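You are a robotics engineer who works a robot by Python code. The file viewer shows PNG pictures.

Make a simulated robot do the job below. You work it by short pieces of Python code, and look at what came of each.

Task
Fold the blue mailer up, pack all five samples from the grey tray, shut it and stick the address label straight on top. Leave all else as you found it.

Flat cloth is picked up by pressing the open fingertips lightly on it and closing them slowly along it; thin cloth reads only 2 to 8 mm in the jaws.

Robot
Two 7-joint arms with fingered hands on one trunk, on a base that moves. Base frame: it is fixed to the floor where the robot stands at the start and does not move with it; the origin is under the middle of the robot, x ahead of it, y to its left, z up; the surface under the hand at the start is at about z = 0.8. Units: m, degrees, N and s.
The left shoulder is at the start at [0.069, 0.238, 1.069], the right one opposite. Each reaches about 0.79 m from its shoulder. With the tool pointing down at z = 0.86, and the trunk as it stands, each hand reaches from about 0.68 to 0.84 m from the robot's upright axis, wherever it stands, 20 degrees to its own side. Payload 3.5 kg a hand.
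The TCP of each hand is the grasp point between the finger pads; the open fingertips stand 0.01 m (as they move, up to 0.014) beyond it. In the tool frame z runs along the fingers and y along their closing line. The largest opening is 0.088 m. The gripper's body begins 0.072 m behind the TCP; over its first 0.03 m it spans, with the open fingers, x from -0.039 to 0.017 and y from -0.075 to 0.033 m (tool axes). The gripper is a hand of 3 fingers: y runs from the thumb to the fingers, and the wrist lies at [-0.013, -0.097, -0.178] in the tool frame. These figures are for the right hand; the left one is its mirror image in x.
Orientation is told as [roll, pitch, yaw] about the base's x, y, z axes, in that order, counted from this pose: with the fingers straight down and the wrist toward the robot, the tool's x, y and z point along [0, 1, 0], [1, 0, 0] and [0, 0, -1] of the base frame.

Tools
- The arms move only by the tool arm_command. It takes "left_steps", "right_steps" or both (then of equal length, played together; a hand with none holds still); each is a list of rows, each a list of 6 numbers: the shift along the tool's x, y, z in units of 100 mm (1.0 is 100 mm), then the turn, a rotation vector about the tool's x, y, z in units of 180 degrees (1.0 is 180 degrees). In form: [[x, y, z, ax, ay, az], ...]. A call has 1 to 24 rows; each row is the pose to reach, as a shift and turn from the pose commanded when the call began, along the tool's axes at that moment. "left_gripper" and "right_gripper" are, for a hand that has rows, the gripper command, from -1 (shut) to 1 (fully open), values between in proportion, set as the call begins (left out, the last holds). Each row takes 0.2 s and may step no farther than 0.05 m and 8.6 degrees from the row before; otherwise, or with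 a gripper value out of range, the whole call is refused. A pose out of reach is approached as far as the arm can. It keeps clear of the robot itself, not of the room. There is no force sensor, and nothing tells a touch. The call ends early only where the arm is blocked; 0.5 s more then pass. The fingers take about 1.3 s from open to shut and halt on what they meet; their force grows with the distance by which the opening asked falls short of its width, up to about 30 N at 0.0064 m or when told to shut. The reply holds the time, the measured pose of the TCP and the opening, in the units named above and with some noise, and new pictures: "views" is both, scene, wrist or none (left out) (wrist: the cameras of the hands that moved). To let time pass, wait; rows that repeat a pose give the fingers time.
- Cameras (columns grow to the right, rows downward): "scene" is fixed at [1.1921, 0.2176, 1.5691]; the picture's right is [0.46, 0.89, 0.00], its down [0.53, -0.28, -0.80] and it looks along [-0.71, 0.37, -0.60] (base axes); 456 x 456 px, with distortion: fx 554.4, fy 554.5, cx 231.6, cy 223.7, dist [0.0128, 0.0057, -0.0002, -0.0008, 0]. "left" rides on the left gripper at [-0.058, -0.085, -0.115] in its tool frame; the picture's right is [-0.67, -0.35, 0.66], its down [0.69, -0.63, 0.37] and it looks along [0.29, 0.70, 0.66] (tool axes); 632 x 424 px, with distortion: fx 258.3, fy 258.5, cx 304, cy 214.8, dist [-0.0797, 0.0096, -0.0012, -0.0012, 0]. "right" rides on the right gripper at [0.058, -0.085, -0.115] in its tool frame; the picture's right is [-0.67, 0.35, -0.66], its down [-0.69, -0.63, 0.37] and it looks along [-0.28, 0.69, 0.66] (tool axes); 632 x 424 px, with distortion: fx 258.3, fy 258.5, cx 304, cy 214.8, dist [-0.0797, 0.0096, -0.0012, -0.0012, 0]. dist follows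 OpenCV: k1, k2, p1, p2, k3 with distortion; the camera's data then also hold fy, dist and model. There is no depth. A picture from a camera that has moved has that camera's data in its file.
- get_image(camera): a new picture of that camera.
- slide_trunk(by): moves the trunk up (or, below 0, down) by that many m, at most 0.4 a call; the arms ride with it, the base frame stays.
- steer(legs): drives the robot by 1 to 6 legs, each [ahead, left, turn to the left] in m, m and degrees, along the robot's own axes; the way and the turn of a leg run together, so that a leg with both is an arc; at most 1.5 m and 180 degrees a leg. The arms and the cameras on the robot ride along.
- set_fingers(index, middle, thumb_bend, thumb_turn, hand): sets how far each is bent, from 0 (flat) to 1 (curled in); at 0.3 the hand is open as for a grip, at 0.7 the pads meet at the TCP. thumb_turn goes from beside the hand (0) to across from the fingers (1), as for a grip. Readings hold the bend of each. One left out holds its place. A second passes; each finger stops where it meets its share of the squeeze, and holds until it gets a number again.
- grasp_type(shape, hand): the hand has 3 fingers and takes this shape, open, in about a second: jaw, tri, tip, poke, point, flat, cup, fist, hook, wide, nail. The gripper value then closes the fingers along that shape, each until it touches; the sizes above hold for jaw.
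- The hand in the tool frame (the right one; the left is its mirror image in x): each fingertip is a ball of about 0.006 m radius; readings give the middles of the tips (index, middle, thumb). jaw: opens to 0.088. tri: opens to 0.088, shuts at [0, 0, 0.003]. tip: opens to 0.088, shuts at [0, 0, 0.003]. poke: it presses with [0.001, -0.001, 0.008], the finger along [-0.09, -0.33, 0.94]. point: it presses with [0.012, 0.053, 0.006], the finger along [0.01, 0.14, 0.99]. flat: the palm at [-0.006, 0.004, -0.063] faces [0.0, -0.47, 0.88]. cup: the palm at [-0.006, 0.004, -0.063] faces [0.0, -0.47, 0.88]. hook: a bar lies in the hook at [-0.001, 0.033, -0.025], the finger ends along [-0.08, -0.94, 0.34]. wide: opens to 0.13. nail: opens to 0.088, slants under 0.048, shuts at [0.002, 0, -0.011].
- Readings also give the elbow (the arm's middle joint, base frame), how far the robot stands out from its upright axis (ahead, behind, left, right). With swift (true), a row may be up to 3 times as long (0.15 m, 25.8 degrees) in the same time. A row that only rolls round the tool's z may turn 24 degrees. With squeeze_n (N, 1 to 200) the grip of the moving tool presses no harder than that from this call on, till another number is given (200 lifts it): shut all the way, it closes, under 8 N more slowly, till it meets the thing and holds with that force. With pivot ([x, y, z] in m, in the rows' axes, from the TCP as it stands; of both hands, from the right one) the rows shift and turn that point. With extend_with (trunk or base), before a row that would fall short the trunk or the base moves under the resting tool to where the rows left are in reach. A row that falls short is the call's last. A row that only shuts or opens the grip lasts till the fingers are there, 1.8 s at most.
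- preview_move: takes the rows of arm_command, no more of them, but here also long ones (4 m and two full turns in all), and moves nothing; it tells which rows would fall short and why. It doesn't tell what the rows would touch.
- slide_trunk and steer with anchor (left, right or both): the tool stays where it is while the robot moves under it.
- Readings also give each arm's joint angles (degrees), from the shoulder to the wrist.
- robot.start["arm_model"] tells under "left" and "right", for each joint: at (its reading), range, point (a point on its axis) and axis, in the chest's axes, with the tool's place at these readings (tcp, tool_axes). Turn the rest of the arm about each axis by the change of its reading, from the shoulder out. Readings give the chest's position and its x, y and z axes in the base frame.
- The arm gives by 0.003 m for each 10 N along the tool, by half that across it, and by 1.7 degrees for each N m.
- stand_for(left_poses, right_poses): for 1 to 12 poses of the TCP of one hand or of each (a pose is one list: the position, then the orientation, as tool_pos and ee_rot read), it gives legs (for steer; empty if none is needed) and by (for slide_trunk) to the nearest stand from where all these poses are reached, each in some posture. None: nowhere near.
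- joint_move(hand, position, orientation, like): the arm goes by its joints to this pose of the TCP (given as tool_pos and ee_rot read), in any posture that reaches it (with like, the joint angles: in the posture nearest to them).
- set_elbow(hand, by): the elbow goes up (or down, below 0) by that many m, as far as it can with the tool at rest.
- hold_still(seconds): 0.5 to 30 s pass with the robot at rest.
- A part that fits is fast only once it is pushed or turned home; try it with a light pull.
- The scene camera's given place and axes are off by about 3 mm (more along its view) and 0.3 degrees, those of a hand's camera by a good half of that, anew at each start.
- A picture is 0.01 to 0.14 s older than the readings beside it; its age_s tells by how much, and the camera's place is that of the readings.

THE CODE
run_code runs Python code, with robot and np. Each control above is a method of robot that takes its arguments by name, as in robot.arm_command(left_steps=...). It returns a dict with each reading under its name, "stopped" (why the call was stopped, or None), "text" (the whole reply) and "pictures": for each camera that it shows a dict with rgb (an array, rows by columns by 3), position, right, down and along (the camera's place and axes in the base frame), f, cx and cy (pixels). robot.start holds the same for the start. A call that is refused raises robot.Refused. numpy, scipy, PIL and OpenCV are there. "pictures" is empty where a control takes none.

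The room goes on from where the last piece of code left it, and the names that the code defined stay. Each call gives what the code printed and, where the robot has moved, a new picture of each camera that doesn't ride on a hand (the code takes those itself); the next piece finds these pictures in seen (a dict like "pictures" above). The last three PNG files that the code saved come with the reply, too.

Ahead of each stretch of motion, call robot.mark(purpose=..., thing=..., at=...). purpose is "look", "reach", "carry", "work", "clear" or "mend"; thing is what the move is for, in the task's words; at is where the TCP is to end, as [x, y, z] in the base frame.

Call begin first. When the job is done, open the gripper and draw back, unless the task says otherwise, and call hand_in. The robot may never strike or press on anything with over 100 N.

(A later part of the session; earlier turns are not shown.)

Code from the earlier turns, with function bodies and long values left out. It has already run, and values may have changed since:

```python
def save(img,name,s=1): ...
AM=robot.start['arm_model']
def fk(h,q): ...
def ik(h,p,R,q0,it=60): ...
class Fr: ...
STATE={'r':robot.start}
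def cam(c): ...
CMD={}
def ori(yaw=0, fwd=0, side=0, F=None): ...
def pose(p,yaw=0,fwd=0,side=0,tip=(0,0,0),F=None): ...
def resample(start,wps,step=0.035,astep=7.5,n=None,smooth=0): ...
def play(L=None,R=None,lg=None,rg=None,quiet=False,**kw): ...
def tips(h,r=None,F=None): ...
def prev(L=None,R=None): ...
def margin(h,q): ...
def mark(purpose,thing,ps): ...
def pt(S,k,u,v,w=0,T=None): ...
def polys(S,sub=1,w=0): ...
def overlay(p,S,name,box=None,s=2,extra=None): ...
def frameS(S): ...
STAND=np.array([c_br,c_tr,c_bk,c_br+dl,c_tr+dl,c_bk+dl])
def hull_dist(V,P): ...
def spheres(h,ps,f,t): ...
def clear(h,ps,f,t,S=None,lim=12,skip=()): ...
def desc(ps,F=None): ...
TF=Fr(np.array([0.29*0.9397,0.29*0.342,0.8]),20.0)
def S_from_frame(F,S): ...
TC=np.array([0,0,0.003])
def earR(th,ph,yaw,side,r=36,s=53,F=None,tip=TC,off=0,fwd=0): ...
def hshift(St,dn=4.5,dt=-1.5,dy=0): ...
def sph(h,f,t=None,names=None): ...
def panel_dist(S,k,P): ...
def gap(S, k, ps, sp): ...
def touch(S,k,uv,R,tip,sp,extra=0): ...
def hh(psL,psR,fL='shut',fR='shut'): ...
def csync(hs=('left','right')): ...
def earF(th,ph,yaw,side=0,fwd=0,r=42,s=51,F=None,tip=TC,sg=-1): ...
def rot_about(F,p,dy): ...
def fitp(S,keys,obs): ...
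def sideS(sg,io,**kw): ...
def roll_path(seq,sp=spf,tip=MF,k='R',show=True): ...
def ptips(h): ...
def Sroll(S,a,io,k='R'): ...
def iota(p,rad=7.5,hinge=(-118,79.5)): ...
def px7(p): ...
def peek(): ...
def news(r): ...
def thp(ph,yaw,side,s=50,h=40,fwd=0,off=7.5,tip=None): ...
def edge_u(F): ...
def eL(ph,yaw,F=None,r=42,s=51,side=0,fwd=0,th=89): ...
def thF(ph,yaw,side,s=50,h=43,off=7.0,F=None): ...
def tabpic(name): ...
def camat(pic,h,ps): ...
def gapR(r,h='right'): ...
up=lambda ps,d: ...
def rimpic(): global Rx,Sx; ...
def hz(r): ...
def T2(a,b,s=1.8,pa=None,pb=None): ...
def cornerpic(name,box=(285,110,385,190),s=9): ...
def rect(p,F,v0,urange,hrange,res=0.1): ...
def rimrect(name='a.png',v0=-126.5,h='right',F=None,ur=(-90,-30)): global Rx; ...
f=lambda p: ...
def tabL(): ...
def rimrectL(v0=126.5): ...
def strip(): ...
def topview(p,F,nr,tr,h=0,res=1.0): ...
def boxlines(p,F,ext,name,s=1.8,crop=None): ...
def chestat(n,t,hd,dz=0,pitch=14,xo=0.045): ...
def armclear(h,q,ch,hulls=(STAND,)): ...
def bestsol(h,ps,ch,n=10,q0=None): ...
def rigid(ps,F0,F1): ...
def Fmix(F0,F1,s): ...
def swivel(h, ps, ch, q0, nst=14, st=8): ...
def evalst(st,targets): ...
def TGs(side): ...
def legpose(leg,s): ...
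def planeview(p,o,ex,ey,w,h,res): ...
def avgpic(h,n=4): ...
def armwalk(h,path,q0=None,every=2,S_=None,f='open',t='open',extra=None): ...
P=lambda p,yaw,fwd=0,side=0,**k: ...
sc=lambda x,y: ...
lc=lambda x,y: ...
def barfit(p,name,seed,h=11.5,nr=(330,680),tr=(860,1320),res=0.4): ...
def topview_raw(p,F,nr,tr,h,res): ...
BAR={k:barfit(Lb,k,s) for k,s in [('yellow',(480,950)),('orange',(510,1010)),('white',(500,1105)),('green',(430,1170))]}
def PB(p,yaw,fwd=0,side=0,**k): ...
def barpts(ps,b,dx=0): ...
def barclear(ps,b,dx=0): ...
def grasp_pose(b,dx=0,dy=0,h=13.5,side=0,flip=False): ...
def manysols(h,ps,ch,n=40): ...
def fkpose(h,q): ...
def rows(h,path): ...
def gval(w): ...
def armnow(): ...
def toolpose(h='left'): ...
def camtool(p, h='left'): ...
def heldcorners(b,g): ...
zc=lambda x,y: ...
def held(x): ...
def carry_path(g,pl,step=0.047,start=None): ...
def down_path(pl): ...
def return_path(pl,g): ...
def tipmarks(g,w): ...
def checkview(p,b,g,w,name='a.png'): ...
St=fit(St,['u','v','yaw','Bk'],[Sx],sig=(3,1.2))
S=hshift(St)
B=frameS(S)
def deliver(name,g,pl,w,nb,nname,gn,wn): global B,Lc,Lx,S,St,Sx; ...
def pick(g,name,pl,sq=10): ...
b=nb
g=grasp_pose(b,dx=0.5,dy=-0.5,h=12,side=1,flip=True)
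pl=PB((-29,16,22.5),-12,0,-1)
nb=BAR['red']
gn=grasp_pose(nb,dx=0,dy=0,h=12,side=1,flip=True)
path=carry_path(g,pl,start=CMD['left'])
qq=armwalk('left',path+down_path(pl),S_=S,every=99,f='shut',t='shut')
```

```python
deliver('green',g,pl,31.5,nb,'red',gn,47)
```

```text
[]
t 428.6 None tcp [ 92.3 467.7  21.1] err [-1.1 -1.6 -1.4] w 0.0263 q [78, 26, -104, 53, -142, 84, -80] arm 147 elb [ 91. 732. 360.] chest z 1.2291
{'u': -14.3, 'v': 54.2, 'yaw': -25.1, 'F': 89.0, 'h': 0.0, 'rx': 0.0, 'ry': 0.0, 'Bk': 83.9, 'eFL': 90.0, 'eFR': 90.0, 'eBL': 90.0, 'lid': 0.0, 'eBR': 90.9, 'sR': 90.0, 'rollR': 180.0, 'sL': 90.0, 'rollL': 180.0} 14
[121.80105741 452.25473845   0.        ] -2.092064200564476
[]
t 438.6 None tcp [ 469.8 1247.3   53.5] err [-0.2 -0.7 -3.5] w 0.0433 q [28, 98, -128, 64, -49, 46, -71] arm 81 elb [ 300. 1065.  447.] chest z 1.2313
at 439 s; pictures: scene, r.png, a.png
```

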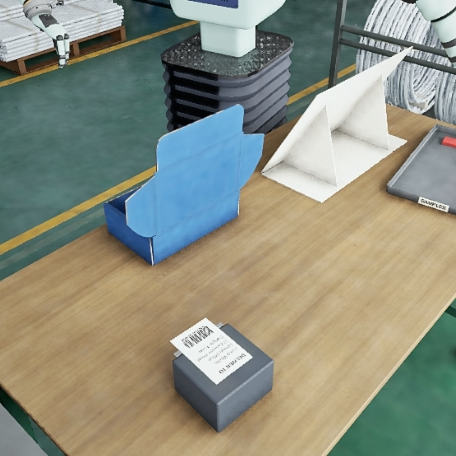

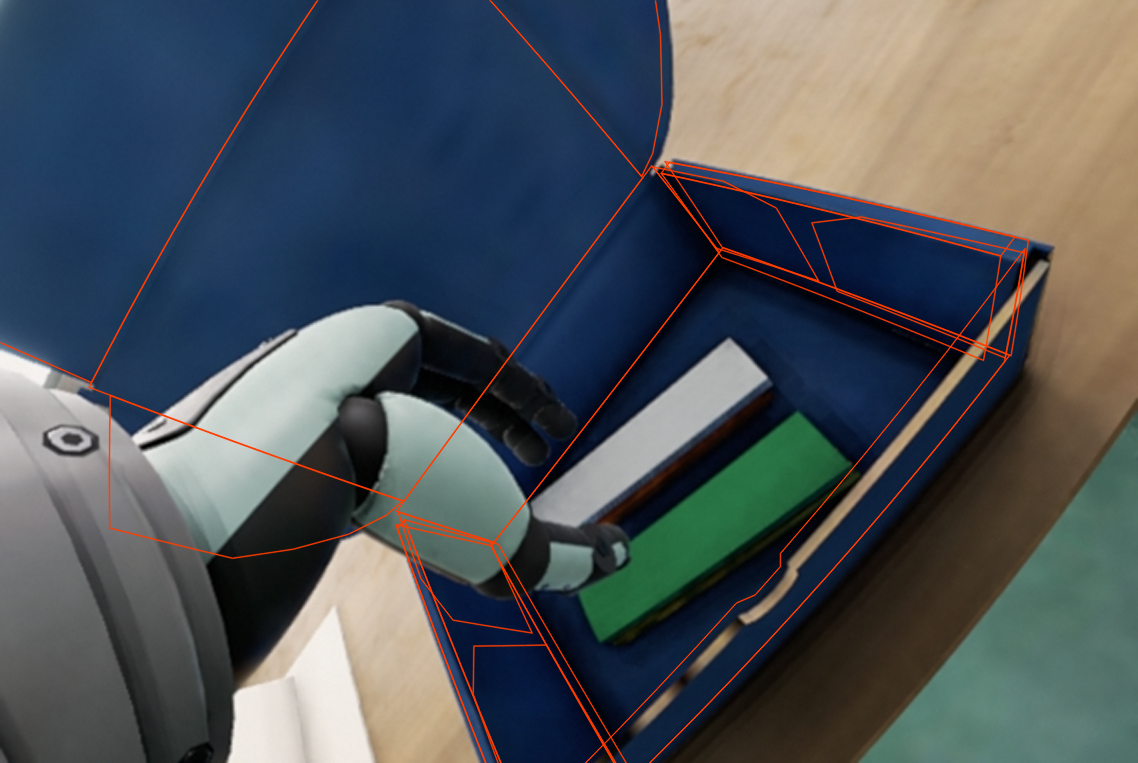

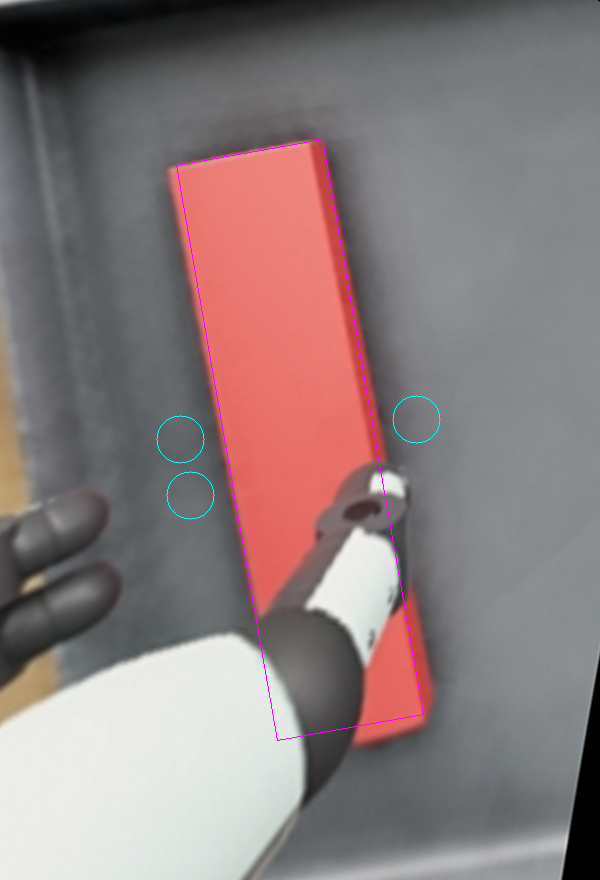

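```python
b=dict(nb,n=468.5,t=1249,a=11,L=149); g=grasp_pose(b,dx=1,dy=0.3,h=12,side=1,flip=True)
pl=PB((23.5,10,31),-14,0,-1)
mark('reach','red sample in the grey tray',g)
r=play(L=[up(g,34)],lg=gval(51),quiet=True); print(r['left_grip_width'])
pick(g,'red',pl)
path=carry_path(g,pl,start=CMD['left']); qq=armwalk('left',path+down_path(pl),S_=S,every=99,f='shut',t='shut'); print([barclear(p,b)[1] for p in path+down_path(pl)])
```

```text
0.0494
t 441.0 None tcp [ 468.6 1249.1   13.4] err [-0.9 -0.4  1.4] w 0.05 q [20, 89, -124, 56, -42, 46, -73] arm 52 elb [ 295. 1063.  400.] chest z 1.23
[[468.5, 1280.1, 10.2], [453.9, 1275.9, 9.7], [474.5, 1218.0, 10.6]]
t 442.1 None tcp [ 468.2 1250.6   14.4] err [-1.3  1.1  2.4] w 0.0327 q [20, 89, -124, 56, -42, 47, -74] arm 53 elb [ 297. 1065.  403.] chest z 1.2299
[[468.8, 1270.8, 10.1], [455.8, 1268.1, 10.8], [473.2, 1224.0, 11.0]] 46.7
t 443.2 None tcp [ 468.6 1250.    38.2] err [-0.8  0.6 -3.8] w 0.0291 q [24, 94, -126, 61, -46, 47, -73] arm 73 elb [ 292. 1067.  430.] chest z 1.2311
43.6 [[-0.0049, 0.0184, 0.0032], [0.0093, 0.0192, 0.0029], [-0.0003, -0.0248, 0.0025]]
0 [469, 1247, 82] [32, 103, -128, 68, -55, 48, -70]  arm 97 elb [292, 1073, 473] 
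30 [146, 461, 31] [67, 29, -80, 47, -161, 86, -97]  arm 106 elb [118, 758, 327] table:midtip 22,idxtip 22,thtip 22 | base:mid 24,midtip 19,idxtip 19,thtip 19 | Bk:mid 19 | lid:mid 23
[99, 103, 106, 106, 104, 106, 110, 114, 119, 119, 110, 94, 76, 60, 48, 42, 43, 37, 50, 48, 69, 79, 67, 54, 43, 36, 30, 26, 22, 21, 20]
at 443 s; pictures: scene, l.png
```

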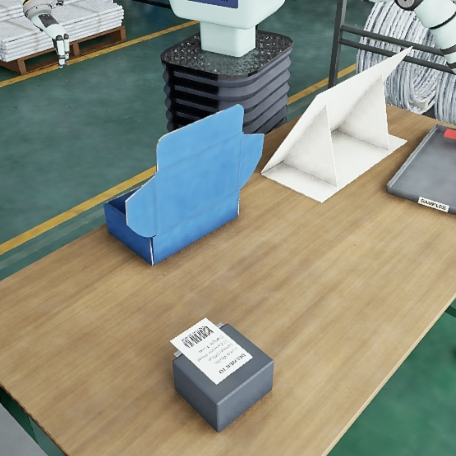

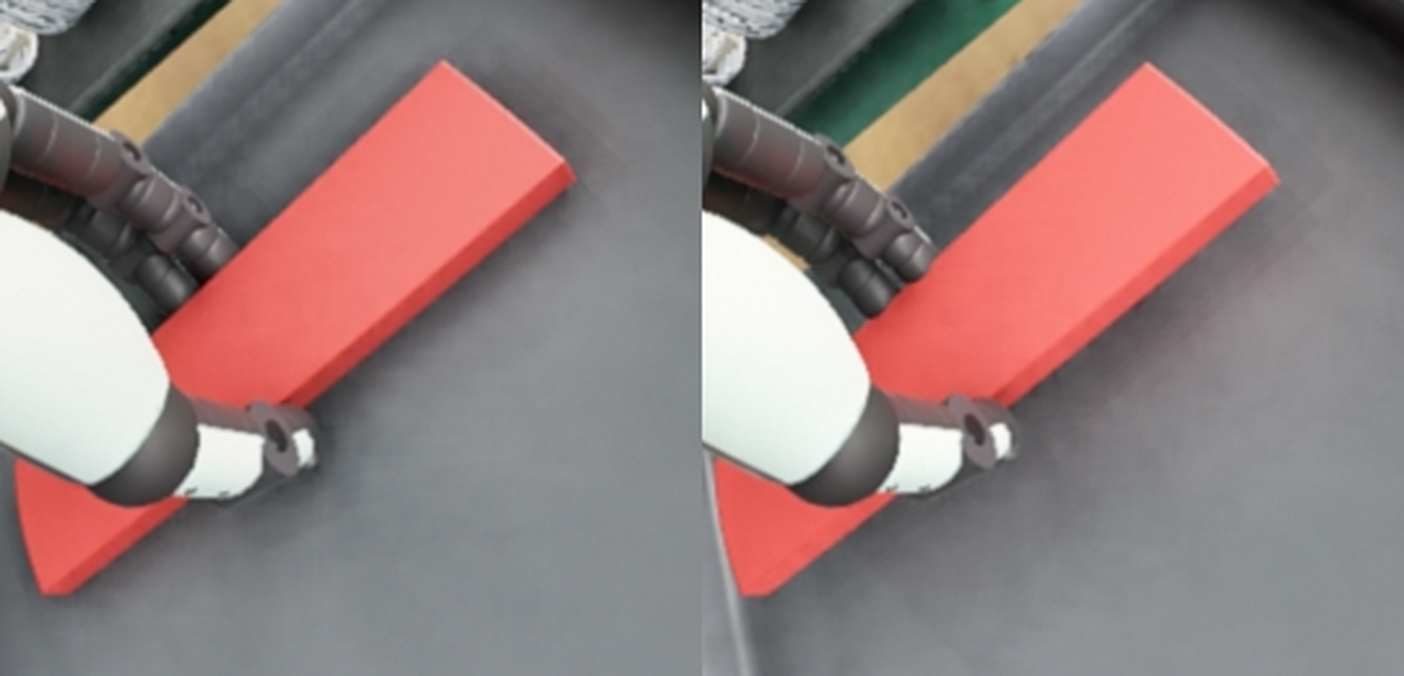

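```python
deliver('red',g,pl,35.5,None,None,None,None)
armnow(); save(cam('scene')['rgb'][100:240,340:456],'s.png',6)
```

```text
[]
t 451.9 None tcp [142.4 458.8  33.5] err [-3.3 -2.6  2.5] w 0.0295 q [79, 30, -108, 51, -135, 75, -84] arm 137 elb [112. 738. 373.] chest z 1.2282
{'u': -14.3, 'v': 54.2, 'yaw': -25.1, 'F': 89.0, 'h': 0.0, 'rx': 0.0, 'ry': 0.0, 'Bk': 83.9, 'eFL': 90.0, 'eFR': 90.0, 'eBL': 90.0, 'lid': 0.0, 'eBR': 90.9, 'sR': 90.0, 'rollR': 180.0, 'sL': 90.0, 'rollL': 180.0} 14
[121.80105741 452.25473845   0.        ] -2.092064200564476
t 454.7 None tcp [143.9 461.3 125. ] err [-1.7 -0.1 -1. ] w 0.0388 q [91, 40, -110, 67, -133, 83, -85] arm 165 elb [143. 743. 445.] chest z 1.2276
at 455 s; pictures: scene, r.png, s.png
```

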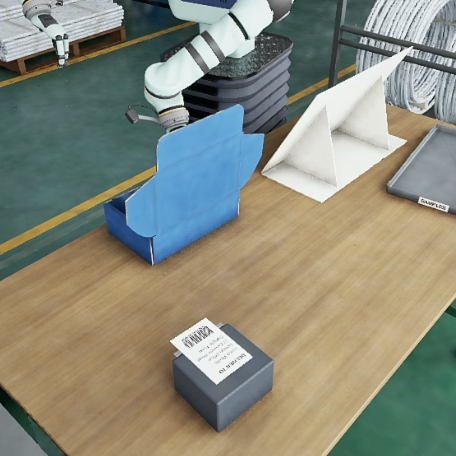

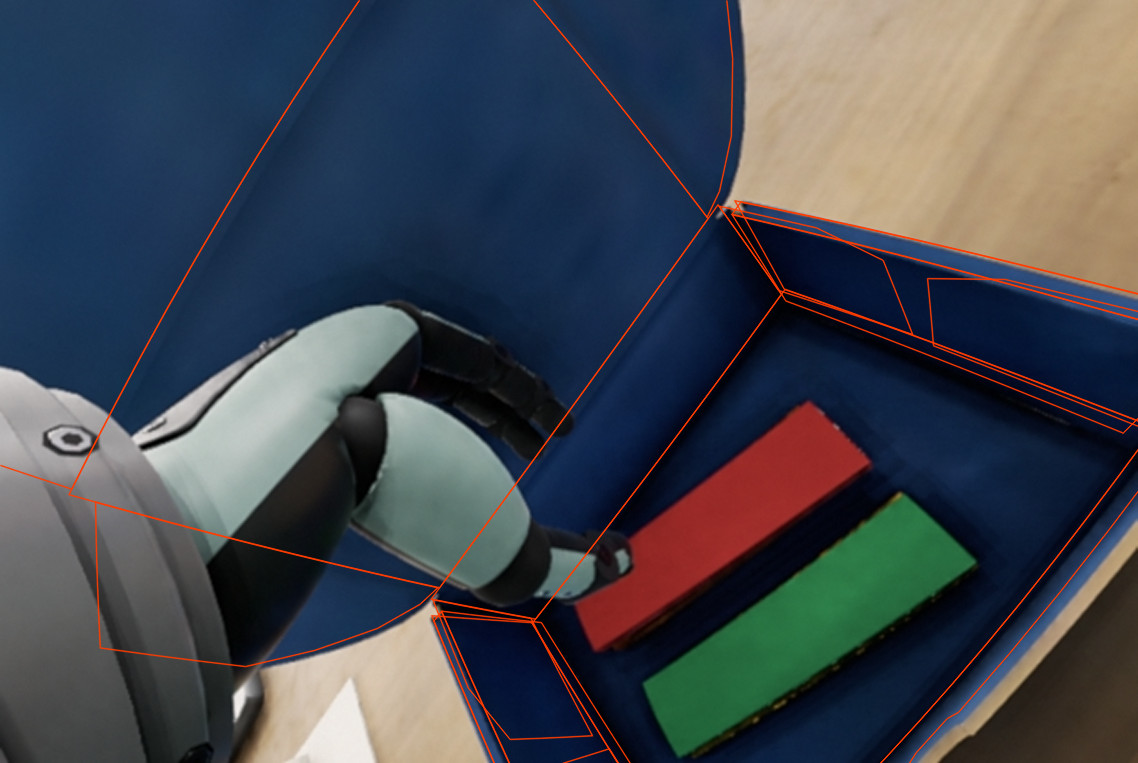

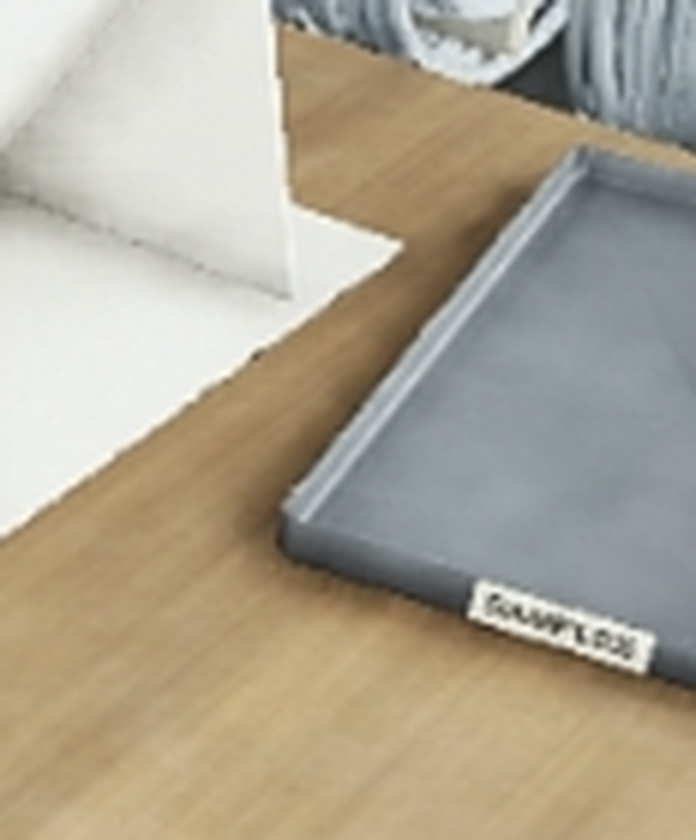

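```python
THO=np.array([0,-0.050,0.001])
def lidpt(S_,sg,a,b_,s): return pt(S_,'lid',156+s,sg*(113.5+a),b_)
def flappose(S_,sg,gam,d,s=80,tau=25,chi=12,off=7.5,F=None):
    g_=np.radians(gam); c=lidpt(S_,sg,d*np.cos(g_)+off*np.sin(g_),d*np.sin(g_)-off*np.cos(g_),s)
    R=ori(sg*chi,0,-sg*(90-tau),F or frameS(S_)); return (c-R@THO,R)
def flatpose(S_,sg,a=-42,s=80,tau=20,chi=0,b_=1.5):
    R=ori(sg*chi,4,-sg*(90-tau),frameS(S_)); return (lidpt(S_,sg,a,b_,s)-R@TC,R)
def tuckpose(S_,th,be,d,v,fwd,yaw=0,off=7.5,side=0):
    S2_=dict(S_,lid=180-S_['Bk']-th,tuck=be); R=ori(yaw,fwd,side,frameS(S_)); return (pt(S2_,'tuck',312+d,v,-off)-R@THO,R),S2_
KEY={'right':[('f0',flappose(S,-1,0,60)),('f90',flappose(S,-1,90,51)),('flat',flatpose(S,-1)),('pin',PB((-50,70,10),40,2,0)),
              ('t90',tuckpose(S,96,0,58,65,0,yaw=25)[0]),('t0',tuckpose(S,1,0,52,65,20,yaw=15)[0]),('anv',tuckpose(S,10,72,50,65,35,yaw=15)[0]),('ent',tuckpose(S,27,104,50,65,35,yaw=15)[0])],
     'left':[('pin',PB((-20,-90,10),-35,2,0)),('f0',flappose(S,1,0,60)),('f90',flappose(S,1,90,51)),('flat',flatpose(S,1)),('H2',PB((10,123,86),-55,42,0,tip=(0.002,0.01,0.003)))]}
for h in KEY:
    for nm,ps in KEY[h]: print(h,nm,np.round(B.l(ps[0])*1000),'wrist',np.round(TF.l(ps[0]+ps[1]@np.array([-0.013 if h=='right' else 0.013,-0.097,-0.178]))*1000),clear(h,ps,'open','open',None))
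def evalstance(st,verbose=False):
    ch=chestat(*st); out=[]
    for h in KEY:
        for nm,ps in KEY[h]:
            Q=manysols(h,ps,ch,7)
            if not Q: out.append(h[0]+nm+':X'); continue
            q=max(Q,key=lambda q:margin(h,q)); out.append('%s%s:%d/%d/%d'%(h[0],nm,margin(h,q),q[3],abs(q[5])))
    return ' '.join(out)
for st in [(-400,470,0,0.159,3.7,-.008),(-350,470,0,0.159,3.7,-.008),(-350,540,0,0.159,3.7,-.008),(-430,480,0,0.08,9,.02),(-400,540,0,0.08,9,.02),(-470,500,0,0,14,.045)]: print(st,evalstance(st))
```

```text
right f0 [ 152. -185.  157.] wrist [132. 124. 221.] 
right f90 [  94. -132.  163.] wrist [ 76. 178. 227.] 
right flat [ 94. -74. 159.] wrist [107. 207. 201.] 
right pin [-50.  70.  10.] wrist [  1. 450. 185.] table:midtip 3,idxtip 4,th 9,thtip 2
right t90 [162.  86. 291.] wrist [203. 483. 469.] 
right t0 [-76.  77. 107.] wrist [-96. 485. 241.] 
right anv [-58.  75.  94.] wrist [-107.  477.  184.] 
right ent [-31.  75. 131.] wrist [-81. 476. 222.] 
left pin [-20. -90.  10.] wrist [ 24. 436. 185.] table:midtip 3,idxtip 4,th 9,thtip 2
left f0 [152. 185. 157.] wrist [156. 779. 221.] stand:palm 8,flange -5
left f90 [ 94. 132. 163.] wrist [ 96. 729. 227.] 
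left flat [ 94.  74. 159.] wrist [125. 698. 201.] 
left H2 [  3. 130.  82.] wrist [ 37. 749. 149.] 
(-400, 470, 0, 0.159, 3.7, -0.008) rf0:50/57/32 rf90:51/81/13 rflat:49/69/27 rpin:40/80/60 rt90:X rt0:24/102/93 ranv:23/96/61 rent:35/98/78 lpin:19/64/27 lf0:35/49/31 lf90:67/76/1 lflat:43/62/32 lH2:44/79/53
(-350, 470, 0, 0.159, 3.7, -0.008) rf0:55/76/17 rf90:41/96/28 rflat:52/83/18 rpin:11/89/77 rt90:17/46/94 rt0:33/110/106 ranv:7/103/106 rent:X lpin:36/77/51 lf0:28/70/10 lf90:31/91/7 lflat:40/78/18 lH2:51/92/29
(-350, 540, 0, 0.159, 3.7, -0.008) rf0:44/69/30 rf90:48/91/2 rflat:56/81/28 rpin:X rt90:53/61/56 rt0:22/120/96 ranv:28/115/88 rent:X lpin:21/61/56 lf0:68/72/1 lf90:51/89/32 lflat:61/77/9 lH2:44/91/38
(-430, 480, 0, 0.08, 9, 0.02) rf0:46/68/26 rf90:24/91/7 rflat:57/80/13 rpin:48/93/72 rt90:X rt0:7/111/93 ranv:X rent:33/110/100 lpin:30/75/74 lf0:43/63/18 lf90:44/86/11 lflat:45/74/22 lH2:49/94/21
(-400, 540, 0, 0.08, 9, 0.02) rf0:52/71/69 rf90:47/95/1 rflat:33/85/82 rpin:36/107/57 rt90:43/45/88 rt0:X ranv:20/123/87 rent:2/121/65 lpin:26/69/70 lf0:53/76/0 lf90:38/93/59 lflat:61/82/10 lH2:42/101/1
(-470, 500, 0, 0, 14, 0.045) rf0:56/66/69 rf90:14/91/0 rflat:63/80/48 rpin:30/100/35 rt90:X rt0:16/116/117 ranv:X rent:12/116/102 lpin:15/75/18 lf0:19/64/15 lf90:46/87/15 lflat:61/75/35 lH2:42/98/62
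at 455 s; pictures: none, as the robot has not moved
```

```python
import inspect, time
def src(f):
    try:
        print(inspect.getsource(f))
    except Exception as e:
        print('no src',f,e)
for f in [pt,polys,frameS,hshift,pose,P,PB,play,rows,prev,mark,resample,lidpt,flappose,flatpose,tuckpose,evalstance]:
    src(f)
print(St); print(S); print(KEY); print(THO)
```

```text
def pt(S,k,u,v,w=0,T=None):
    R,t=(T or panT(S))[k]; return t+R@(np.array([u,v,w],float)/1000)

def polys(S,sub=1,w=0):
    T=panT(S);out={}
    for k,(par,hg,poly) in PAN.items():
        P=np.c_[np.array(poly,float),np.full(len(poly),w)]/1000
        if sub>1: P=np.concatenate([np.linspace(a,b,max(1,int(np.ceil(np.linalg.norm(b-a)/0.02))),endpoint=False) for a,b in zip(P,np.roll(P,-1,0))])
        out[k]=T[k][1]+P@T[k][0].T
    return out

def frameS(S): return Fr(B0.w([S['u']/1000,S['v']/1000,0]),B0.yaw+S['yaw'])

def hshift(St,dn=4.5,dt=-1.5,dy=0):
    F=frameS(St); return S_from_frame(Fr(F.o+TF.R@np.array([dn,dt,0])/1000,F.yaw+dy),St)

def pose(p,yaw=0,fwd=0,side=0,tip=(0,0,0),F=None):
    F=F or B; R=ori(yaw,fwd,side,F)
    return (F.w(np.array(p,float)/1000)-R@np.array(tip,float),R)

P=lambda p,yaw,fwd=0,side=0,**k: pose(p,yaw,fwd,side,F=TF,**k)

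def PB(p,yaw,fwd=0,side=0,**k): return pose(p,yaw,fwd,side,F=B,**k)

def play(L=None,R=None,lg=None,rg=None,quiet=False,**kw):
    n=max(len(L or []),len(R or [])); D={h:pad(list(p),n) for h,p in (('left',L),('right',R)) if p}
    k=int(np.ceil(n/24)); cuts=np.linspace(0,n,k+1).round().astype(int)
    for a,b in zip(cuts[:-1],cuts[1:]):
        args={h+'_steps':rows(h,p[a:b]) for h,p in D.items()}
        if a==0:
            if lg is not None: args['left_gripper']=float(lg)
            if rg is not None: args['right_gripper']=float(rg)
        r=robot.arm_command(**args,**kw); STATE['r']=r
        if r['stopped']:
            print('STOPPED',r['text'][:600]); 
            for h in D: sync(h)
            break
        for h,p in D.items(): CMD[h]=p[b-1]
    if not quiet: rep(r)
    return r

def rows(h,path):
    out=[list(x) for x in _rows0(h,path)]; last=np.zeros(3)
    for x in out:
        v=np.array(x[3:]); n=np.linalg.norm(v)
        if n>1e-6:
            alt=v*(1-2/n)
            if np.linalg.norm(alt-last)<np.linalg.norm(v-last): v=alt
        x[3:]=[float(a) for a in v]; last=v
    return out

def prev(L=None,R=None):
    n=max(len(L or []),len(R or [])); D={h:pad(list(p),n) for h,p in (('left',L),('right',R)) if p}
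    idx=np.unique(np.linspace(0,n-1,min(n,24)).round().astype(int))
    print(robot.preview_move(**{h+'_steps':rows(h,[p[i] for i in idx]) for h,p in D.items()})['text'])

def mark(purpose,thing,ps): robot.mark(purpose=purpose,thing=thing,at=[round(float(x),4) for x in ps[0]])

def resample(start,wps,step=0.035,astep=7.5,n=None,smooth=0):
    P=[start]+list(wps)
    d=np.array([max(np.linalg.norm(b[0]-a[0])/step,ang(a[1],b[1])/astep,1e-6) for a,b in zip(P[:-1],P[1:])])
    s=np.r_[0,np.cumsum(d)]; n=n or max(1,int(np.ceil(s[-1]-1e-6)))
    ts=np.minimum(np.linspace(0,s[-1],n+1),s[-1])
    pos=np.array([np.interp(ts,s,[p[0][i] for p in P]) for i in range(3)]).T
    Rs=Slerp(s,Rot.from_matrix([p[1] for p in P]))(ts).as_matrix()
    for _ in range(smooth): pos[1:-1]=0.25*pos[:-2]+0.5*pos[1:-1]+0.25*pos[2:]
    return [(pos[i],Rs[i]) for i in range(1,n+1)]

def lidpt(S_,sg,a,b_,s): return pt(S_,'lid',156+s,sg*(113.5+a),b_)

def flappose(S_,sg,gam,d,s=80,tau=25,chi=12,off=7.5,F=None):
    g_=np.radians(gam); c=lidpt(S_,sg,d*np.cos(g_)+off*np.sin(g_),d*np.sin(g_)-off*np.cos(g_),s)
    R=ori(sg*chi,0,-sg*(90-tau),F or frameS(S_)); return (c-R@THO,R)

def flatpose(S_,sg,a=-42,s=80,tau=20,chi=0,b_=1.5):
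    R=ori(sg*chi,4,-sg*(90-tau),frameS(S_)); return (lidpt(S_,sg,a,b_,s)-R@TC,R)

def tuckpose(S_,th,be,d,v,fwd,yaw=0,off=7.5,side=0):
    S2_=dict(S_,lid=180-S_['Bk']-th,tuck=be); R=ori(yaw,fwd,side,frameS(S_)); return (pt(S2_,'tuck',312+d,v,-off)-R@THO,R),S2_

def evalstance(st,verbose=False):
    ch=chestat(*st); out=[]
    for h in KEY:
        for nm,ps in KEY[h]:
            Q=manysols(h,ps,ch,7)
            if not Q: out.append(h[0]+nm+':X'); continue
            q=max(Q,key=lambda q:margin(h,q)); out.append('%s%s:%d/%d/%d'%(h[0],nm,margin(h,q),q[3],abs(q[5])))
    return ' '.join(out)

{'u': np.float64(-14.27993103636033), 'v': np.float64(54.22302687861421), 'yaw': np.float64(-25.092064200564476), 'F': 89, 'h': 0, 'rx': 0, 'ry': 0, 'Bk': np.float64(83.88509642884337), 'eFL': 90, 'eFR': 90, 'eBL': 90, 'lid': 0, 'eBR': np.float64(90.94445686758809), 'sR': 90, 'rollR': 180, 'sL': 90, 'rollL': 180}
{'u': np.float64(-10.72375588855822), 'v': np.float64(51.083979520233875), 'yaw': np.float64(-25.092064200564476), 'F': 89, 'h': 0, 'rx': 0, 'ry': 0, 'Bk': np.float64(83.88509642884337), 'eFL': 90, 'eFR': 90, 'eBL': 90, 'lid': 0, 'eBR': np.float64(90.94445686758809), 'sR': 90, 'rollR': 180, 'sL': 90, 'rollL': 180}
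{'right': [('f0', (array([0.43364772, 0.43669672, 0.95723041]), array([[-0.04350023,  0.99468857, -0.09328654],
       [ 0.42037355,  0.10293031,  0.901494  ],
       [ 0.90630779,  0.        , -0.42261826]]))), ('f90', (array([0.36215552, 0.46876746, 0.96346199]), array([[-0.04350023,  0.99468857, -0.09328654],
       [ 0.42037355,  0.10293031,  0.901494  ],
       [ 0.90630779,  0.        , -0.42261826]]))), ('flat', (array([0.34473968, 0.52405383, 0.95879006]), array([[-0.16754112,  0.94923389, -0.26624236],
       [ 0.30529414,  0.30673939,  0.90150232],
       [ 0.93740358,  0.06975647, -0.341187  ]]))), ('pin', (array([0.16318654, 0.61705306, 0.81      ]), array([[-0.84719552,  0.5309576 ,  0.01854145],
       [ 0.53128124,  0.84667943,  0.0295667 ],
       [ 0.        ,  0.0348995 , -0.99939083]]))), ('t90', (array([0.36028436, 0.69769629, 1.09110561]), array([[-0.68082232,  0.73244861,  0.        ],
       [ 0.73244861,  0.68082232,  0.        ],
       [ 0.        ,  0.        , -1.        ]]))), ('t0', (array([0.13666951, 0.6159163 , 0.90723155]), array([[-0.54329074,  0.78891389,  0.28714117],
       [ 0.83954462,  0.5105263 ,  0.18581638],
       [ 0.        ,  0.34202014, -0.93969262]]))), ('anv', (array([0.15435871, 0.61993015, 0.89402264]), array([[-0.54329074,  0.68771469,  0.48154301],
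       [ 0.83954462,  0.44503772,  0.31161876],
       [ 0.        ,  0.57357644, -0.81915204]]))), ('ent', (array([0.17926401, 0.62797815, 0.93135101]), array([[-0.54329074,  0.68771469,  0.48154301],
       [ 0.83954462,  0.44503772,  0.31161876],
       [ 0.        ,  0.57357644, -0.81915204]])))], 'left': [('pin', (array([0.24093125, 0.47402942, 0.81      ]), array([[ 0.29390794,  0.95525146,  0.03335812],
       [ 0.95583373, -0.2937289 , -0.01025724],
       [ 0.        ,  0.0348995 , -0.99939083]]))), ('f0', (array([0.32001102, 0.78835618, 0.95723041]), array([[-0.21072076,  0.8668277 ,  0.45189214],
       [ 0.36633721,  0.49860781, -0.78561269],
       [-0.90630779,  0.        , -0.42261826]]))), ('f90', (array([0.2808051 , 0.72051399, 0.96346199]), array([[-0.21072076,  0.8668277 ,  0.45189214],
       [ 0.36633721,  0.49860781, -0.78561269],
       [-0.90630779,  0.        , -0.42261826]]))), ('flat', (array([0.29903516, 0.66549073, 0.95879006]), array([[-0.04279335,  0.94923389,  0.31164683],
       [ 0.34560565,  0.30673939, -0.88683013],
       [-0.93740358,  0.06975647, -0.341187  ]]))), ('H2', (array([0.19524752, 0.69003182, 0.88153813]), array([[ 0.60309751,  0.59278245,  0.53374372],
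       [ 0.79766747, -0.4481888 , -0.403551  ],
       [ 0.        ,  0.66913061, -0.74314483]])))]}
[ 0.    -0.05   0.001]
at 455 s; pictures: none, as the robot has not moved
```

```python
p=cam('scene')
overlay(p,St,'sc.png')
print(STATE['r']['text'])
```

```text
time: 454.7
left_tool_pos: [0.25, 0.5819, 0.925]
left_ee_rot: [-1.1, 0.0, 4.0]
left_grip_width: 0.0388
left_shape: jaw
left_bend: [0.53, 0.52, 0.52, 1.0]
left_fingertips: [[-0.0048, 0.025, 0.0032], [0.0085, 0.0258, 0.0027], [0.0, -0.0267, 0.0025]]
left_joint angles: [90.8, 39.5, -109.6, 67.0, -133.2, 83.2, -85.4]
left_elbow: [0.1531, 0.8467, 1.2453]
right_tool_pos: [-0.1601, 0.4538, 1.0646]
right_ee_rot: [-0.2, -5.1, 12.7]
right_grip_width: 0.0001
right_shape: jaw
right_bend: [0.74, 0.72, 0.75, 1.0]
right_fingertips: [[0.0043, -0.0077, -0.0009], [-0.0106, 0.0001, 0.0026], [-0.0028, 0.0094, -0.0032]]
right_joint angles: [63.5, 62.4, -49.4, 99.4, 120.1, -69.6, -7.3]
right_elbow: [-0.5445, 0.502, 1.2]
left joints allow a turn about the tool's z of: [70.0, -40.0]
trunk travel left (down, up): [-0.304, 0.151]
robot x, y, heading: [-0.3034, 0.9602, -57.5]
stands out: [0.648, 0.247, 0.399, 0.524]
chest position: [-0.3043, 0.9644, 1.2276]
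chest axes: [[0.5367, -0.8412, -0.0661], [0.843, 0.5378, 0.0004], [0.0352, -0.056, 0.9978]]
at 455 s; pictures: sc.png
```

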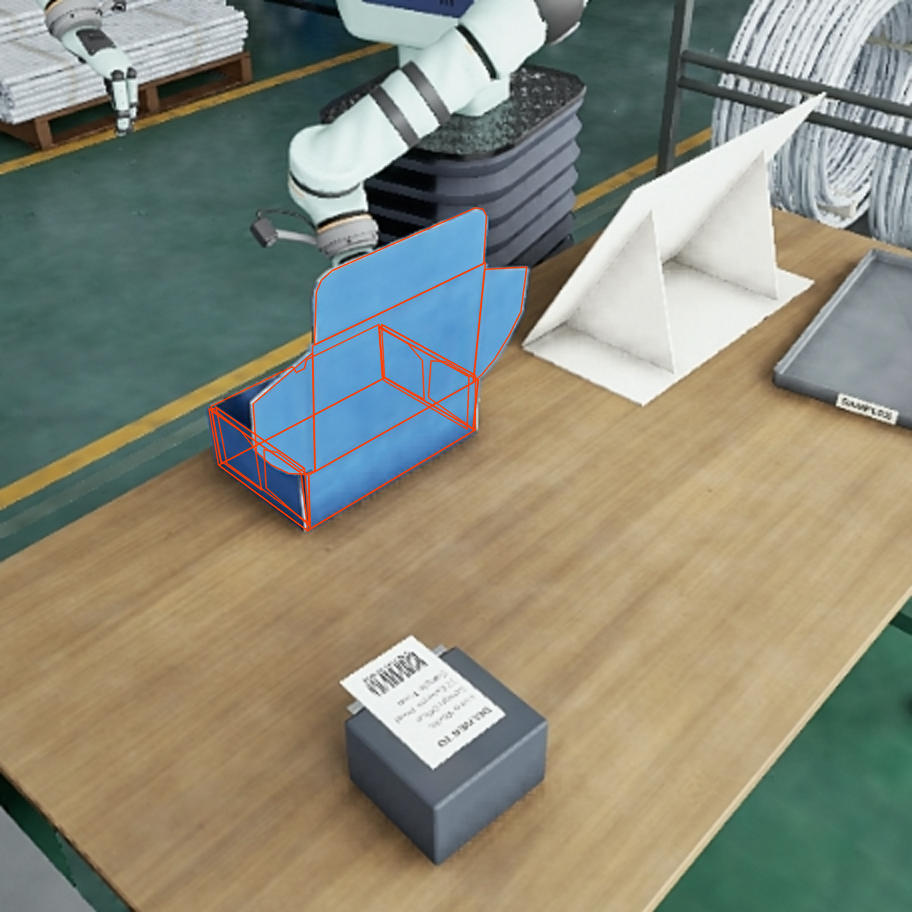

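```python
pl=avgpic('left',3); pr=avgpic('right',3)
overlay(pl,None,'l.png',s=2); overlay(pr,None,'r.png',s=2)
import glob,os; print(sorted(glob.glob('*.png'),key=os.path.getmtime)[:60])
```

```text
['c.png', 'e1.png', 'e2.png', 'r0.png', 'r2.png', 'b.png', 'a.png', 's.png', 'sc.png', 'l.png', 'r.png']
at 455 s; pictures: l.png, r.png
```

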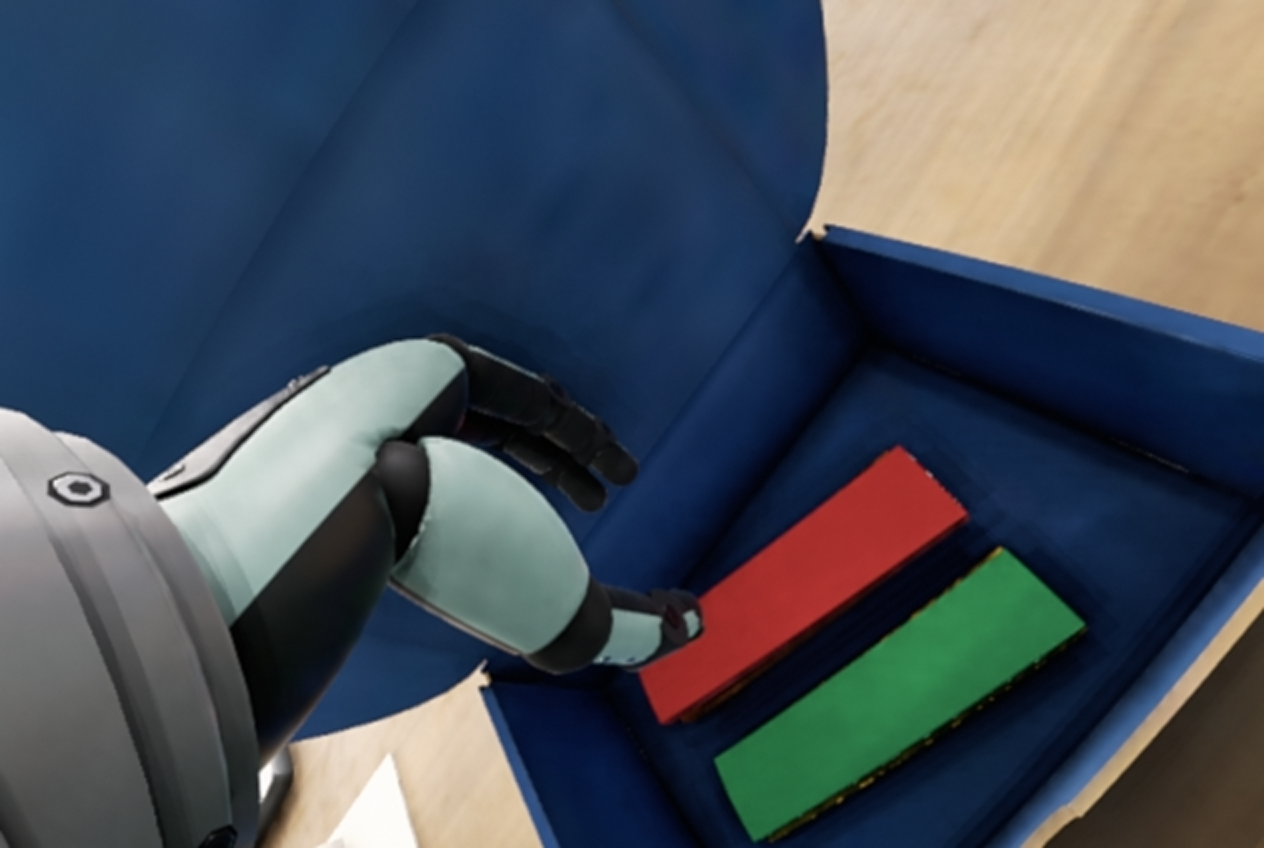

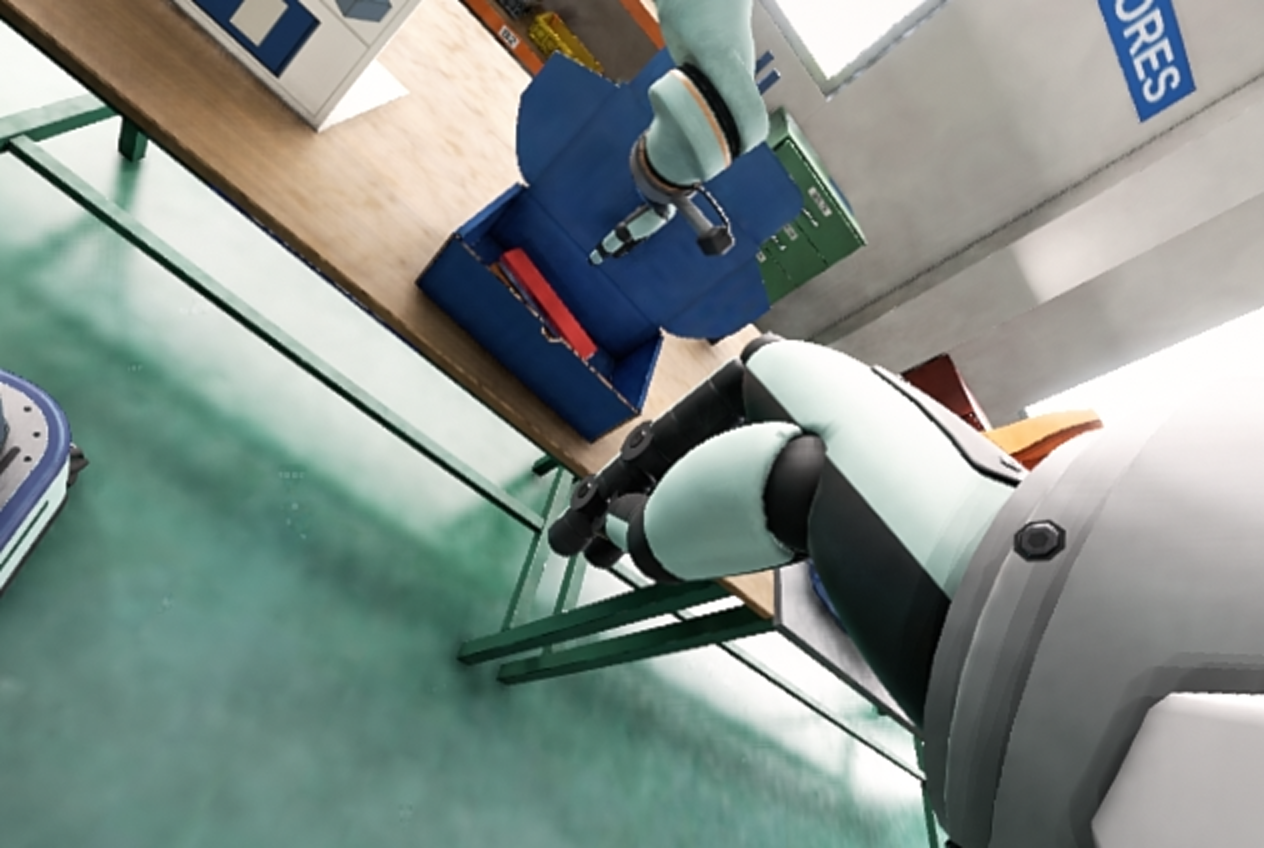

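```python
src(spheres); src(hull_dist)
def stand_gap(h,ps,f='open',t='open'):
    nm,P_,rs=spheres(h,ps,f,t); d=hull_dist(STAND,P_)-rs; i=np.argmin(d); return nm[i],round(d[i]*1000)
for tau in (20,25,35,45):
    for chi in (12,22,32):
        o=[]
        for gam,d in ((-8,56),(0,58),(30,58),(60,55),(90,50)):
            ps=flappose(S,1,gam,d,tau=tau,chi=chi); o.append(stand_gap('left',ps))
        ps=flappose(S,1,0,58,tau=tau,chi=chi)
        print(tau,chi,o,clear('left',ps,'open','open',S))
```

```text
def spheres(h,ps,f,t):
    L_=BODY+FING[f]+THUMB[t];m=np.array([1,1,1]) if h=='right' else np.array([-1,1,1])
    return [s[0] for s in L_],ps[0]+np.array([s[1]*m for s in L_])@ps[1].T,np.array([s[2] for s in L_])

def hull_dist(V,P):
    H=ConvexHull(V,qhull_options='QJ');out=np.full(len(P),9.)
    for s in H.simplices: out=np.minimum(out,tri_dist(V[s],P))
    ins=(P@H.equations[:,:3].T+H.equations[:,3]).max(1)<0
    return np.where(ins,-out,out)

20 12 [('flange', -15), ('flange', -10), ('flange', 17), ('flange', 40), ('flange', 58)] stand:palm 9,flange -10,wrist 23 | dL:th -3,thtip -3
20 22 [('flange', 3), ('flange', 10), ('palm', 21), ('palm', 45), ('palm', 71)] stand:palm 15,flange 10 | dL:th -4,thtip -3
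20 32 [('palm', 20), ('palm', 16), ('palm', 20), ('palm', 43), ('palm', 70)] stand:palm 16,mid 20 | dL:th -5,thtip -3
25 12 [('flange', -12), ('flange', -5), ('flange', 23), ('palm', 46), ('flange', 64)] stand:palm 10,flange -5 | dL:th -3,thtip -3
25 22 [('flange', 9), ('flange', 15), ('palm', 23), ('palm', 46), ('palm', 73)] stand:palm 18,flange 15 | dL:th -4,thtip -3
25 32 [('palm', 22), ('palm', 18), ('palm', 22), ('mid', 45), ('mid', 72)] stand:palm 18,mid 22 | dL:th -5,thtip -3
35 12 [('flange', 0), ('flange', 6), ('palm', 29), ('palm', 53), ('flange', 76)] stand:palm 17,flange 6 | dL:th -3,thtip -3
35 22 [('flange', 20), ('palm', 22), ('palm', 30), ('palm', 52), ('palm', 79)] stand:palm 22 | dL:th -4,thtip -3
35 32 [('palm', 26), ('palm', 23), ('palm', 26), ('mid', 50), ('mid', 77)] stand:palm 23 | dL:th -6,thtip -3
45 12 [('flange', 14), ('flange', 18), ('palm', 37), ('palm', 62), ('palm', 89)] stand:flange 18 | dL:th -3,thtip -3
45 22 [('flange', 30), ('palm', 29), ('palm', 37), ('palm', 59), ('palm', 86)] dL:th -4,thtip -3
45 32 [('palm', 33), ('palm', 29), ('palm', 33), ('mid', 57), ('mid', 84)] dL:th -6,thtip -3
at 455 s; pictures: none, as the robot has not moved
```

```python
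Sp=S_from_frame(Fr(TF.w(np.array([0.125,0.372,0])),B.yaw),S); Bp=frameS(Sp)
for k in ('tuck','dL','dR'): Sp.setdefault(k,0)
def keyset(S_):
    F=frameS(S_)
    K={'left':[('pin',pose((-15,-90,10),-8,2,F=F)),('f0',flappose(S_,1,0,58,tau=30,chi=15)),('f90',flappose(S_,1,90,50,tau=25,chi=8)),('flat',flatpose(S_,1)),
        ('t90',tuckpose(S_,96,0,52,-35,0,-15)[0]),('t0',tuckpose(S_,0,0,52,-35,20,-10)[0]),('anv',tuckpose(S_,12,72,52,-35,35,-10)[0]),('ent',tuckpose(S_,27,104,52,-35,35,-10)[0])],
       'right':[('f0',flappose(S_,-1,0,58,tau=30,chi=15)),('f90',flappose(S_,-1,90,50,tau=25,chi=8)),('flat',flatpose(S_,-1)),('pin',pose((-15,-86,10),5,2,F=F)),
        ('stop',pose((97,-75,62),75,25,F=F)),('lab',P((432,205,76),-5,50))]}
    return K
KEY=keyset(Sp)
for st in [(-350,372,0),(-350,300,0),(-350,250,0),(-380,300,0),(-320,300,0),(-340,260,8)]:
    print(st,evalstance(st+(0.159,3.7,-.008)))
print(AM['left']['range']); print(AM['right']['range'])
```

```text
(-350, 372, 0) lpin:8/76/60 lf0:55/73/5 lf90:41/86/23 lflat:16/78/14 lt90:27/49/92 lt0:29/114/107 lanv:13/107/47 lent:26/109/69 rf0:63/80/30 rf90:29/91/38 rflat:40/82/46 rpin:44/99/87 rstop:17/54/101 rlab:X
(-350, 300, 0) lpin:44/89/72 lf0:43/67/18 lf90:25/81/89 lflat:34/75/41 lt90:54/63/67 lt0:X lanv:X lent:24/119/92 rf0:59/82/30 rf90:51/92/26 rflat:58/82/19 rpin:25/91/87 rstop:50/52/37 rlab:X
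(-350, 250, 0) lpin:X lf0:32/59/38 lf90:46/77/31 lflat:56/72/38 lt90:30/68/108 lt0:16/127/84 lanv:22/121/53 lent:21/122/50 rf0:33/81/49 rf90:51/90/31 rflat:49/79/8 rpin:25/84/65 rstop:44/47/31 rlab:X
(-380, 300, 0) lpin:6/81/80 lf0:15/54/88 lf90:43/72/34 lflat:56/65/32 lt90:45/49/75 lt0:X lanv:30/113/68 lent:30/113/60 rf0:18/73/9 rf90:23/84/18 rflat:7/73/4 rpin:30/85/85 rstop:30/32/62 rlab:X
(-320, 300, 0) lpin:X lf0:65/76/41 lf90:35/90/30 lflat:48/84/30 lt90:50/74/91 lt0:X lanv:3/121/129 lent:21/122/69 rf0:27/90/61 rf90:15/99/34 rflat:40/90/30 rpin:43/97/95 rstop:53/64/36 rlab:X
(-340, 260, 8) lpin:17/88/51 lf0:41/52/30 lf90:41/71/41 lflat:22/65/37 lt90:24/58/38 lt0:20/123/88 lanv:14/117/50 lent:25/117/52 rf0:49/94/30 rf90:43/100/41 rflat:52/91/14 rpin:30/94/95 rstop:55/66/35 rlab:X
[[-66.0, 170.0], [-23.0, 147.0], [-147.0, 147.0], [2.0, 144.0], [-164.0, 164.0], [-164.0, 164.0], [-172.0, 172.0]]
[[-66.0, 170.0], [-23.0, 147.0], [-147.0, 147.0], [2.0, 144.0], [-164.0, 164.0], [-164.0, 164.0], [-172.0, 172.0]]
at 455 s; pictures: none, as the robot has not moved
```

```python
def ikn(h,ps,q0,ch,gain=6,nit=3):
    cp,cr=ch; p=cr.T@(ps[0]-cp); R=cr.T@ps[1]; rg=np.array(AM[h]['range'])
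    q,ok=ik(h,p,R,q0)
    def cost(q):
        m=np.minimum(q-rg[:,0],rg[:,1]-q); return np.sum(np.maximum(0,35-m)**2)/100
    for _ in range(nit):
        P_,R_,pts,axs=fk(h,q); J=np.r_[np.cross(axs,P_-pts).T,0.3*axs.T]; n_=np.linalg.svd(J)[2][-1]
        best=(cost(q)+(0 if ok else 100),q,ok)
        for s_ in (-gain,gain):
            q2,ok2=ik(h,p,R,np.clip(q+s_*n_,rg[:,0]+2,rg[:,1]-2),it=12)
            c=cost(q2)+(0 if ok2 else 100)+0.02
            if c<best[0]: best=(c,q2,ok2)
        if best[1] is q: break
        q,ok=best[1],best[2]
    return q,ok
def track(h,keys,q,ch,last=None,F=TF,pr=True):
    out=[]
    for nm,ps in keys:
        pth=resample(last,[ps],step=0.04,astep=10) if last is not None else [ps]; okk=True; mm=999
        for p_ in pth:
            q,ok=ikn(h,p_,q,ch); okk&=bool(ok); mm=min(mm,margin(h,q))
        el=ch[0]+ch[1]@fk(h,q)[2][3]
        if pr: print('   ',h[0],nm,np.round(q).astype(int).tolist(),'' if okk else 'FAIL','m',round(mm),'elb',np.round(F.l(el)*1000).astype(int).tolist())
        last=ps
    return q
def simdrive(st,hover,q,N=10,st0=(-246,1006,-77.5)):
    ps0=CMD['left']; pth=resample(ps0,[hover],n=N)
    for i in range(1,N+1):
        s_=np.array(st0)+(np.array(st)-st0)*i/N
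        q,ok=ikn('left',pth[i-1],q,chestat(*s_,0.159,3.7,-.008))
    return q,ok
r=STATE['r']
for st in [(-360,330,0)]:
    ch=chestat(*st,0.159,3.7,-.008)
    hov=PB((-25,-60,140),-8,2)
    q,ok=simdrive(st,hov,np.array(r['left_joint angles'])); print(st,q.round(),ok)
    track('left',KEY['left'],q,ch,hov)
    q=np.array(r['right_joint angles']); P_,R_,_,_=fk('right',q); ps=(ch[0]+ch[1]@P_,ch[1]@R_); print(desc(ps,TF))
    track('right',KEY['right'][:-1],q,ch,ps)
```

```text
(-360, 330, 0) [ 105.   39. -119.  116. -160.   62.  -79.] True
    l pin [93, 8, -125, 82, -157, 56, -71]  m 3 elb [-18, 493, 407]
    l f0 [42, 45, -34, 66, -87, 31, -166] FAIL m 6 elb [-126, 742, 275]
    l f90 [34, 44, -31, 81, -90, 31, -163]  m 8 elb [-158, 749, 249]
    l flat [38, 48, -46, 82, -78, 17, -158] FAIL m 9 elb [-146, 757, 270]
    l t90 [110, 23, -108, 54, -92, 50, -153] FAIL m 14 elb [-18, 537, 523]
    l t0 [121, 10, -129, 112, -155, 68, -55] FAIL m 9 elb [-42, 463, 550]
    l anv [123, 10, -129, 110, -155, 72, -56] FAIL m 9 elb [-47, 460, 561]
    l ent [125, 10, -129, 108, -155, 72, -56] FAIL m 9 elb [-53, 457, 571]
([138.0, 176.0, 268.0], [[-0.94, 0.34, -0.01], [0.34, 0.94, 0.09], [0.04, 0.08, -1.0]])
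    r f0 [44, 44, -45, 79, 60, -22, 81]  m 45 elb [-120, -79, 274]
    r f90 [38, 42, -44, 90, 56, -21, 83]  m 54 elb [-139, -78, 252]
    r flat [54, 43, -69, 81, 68, 5, 71]  m 58 elb [-88, -58, 297]
    r pin [37, 22, -57, 94, 31, -88, 92]  m 45 elb [-137, 19, 198]
    r stop [77, 28, -112, 49, 16, 42, 50]  m 32 elb [-25, 39, 356]
at 455 s; pictures: none, as the robot has not moved
```

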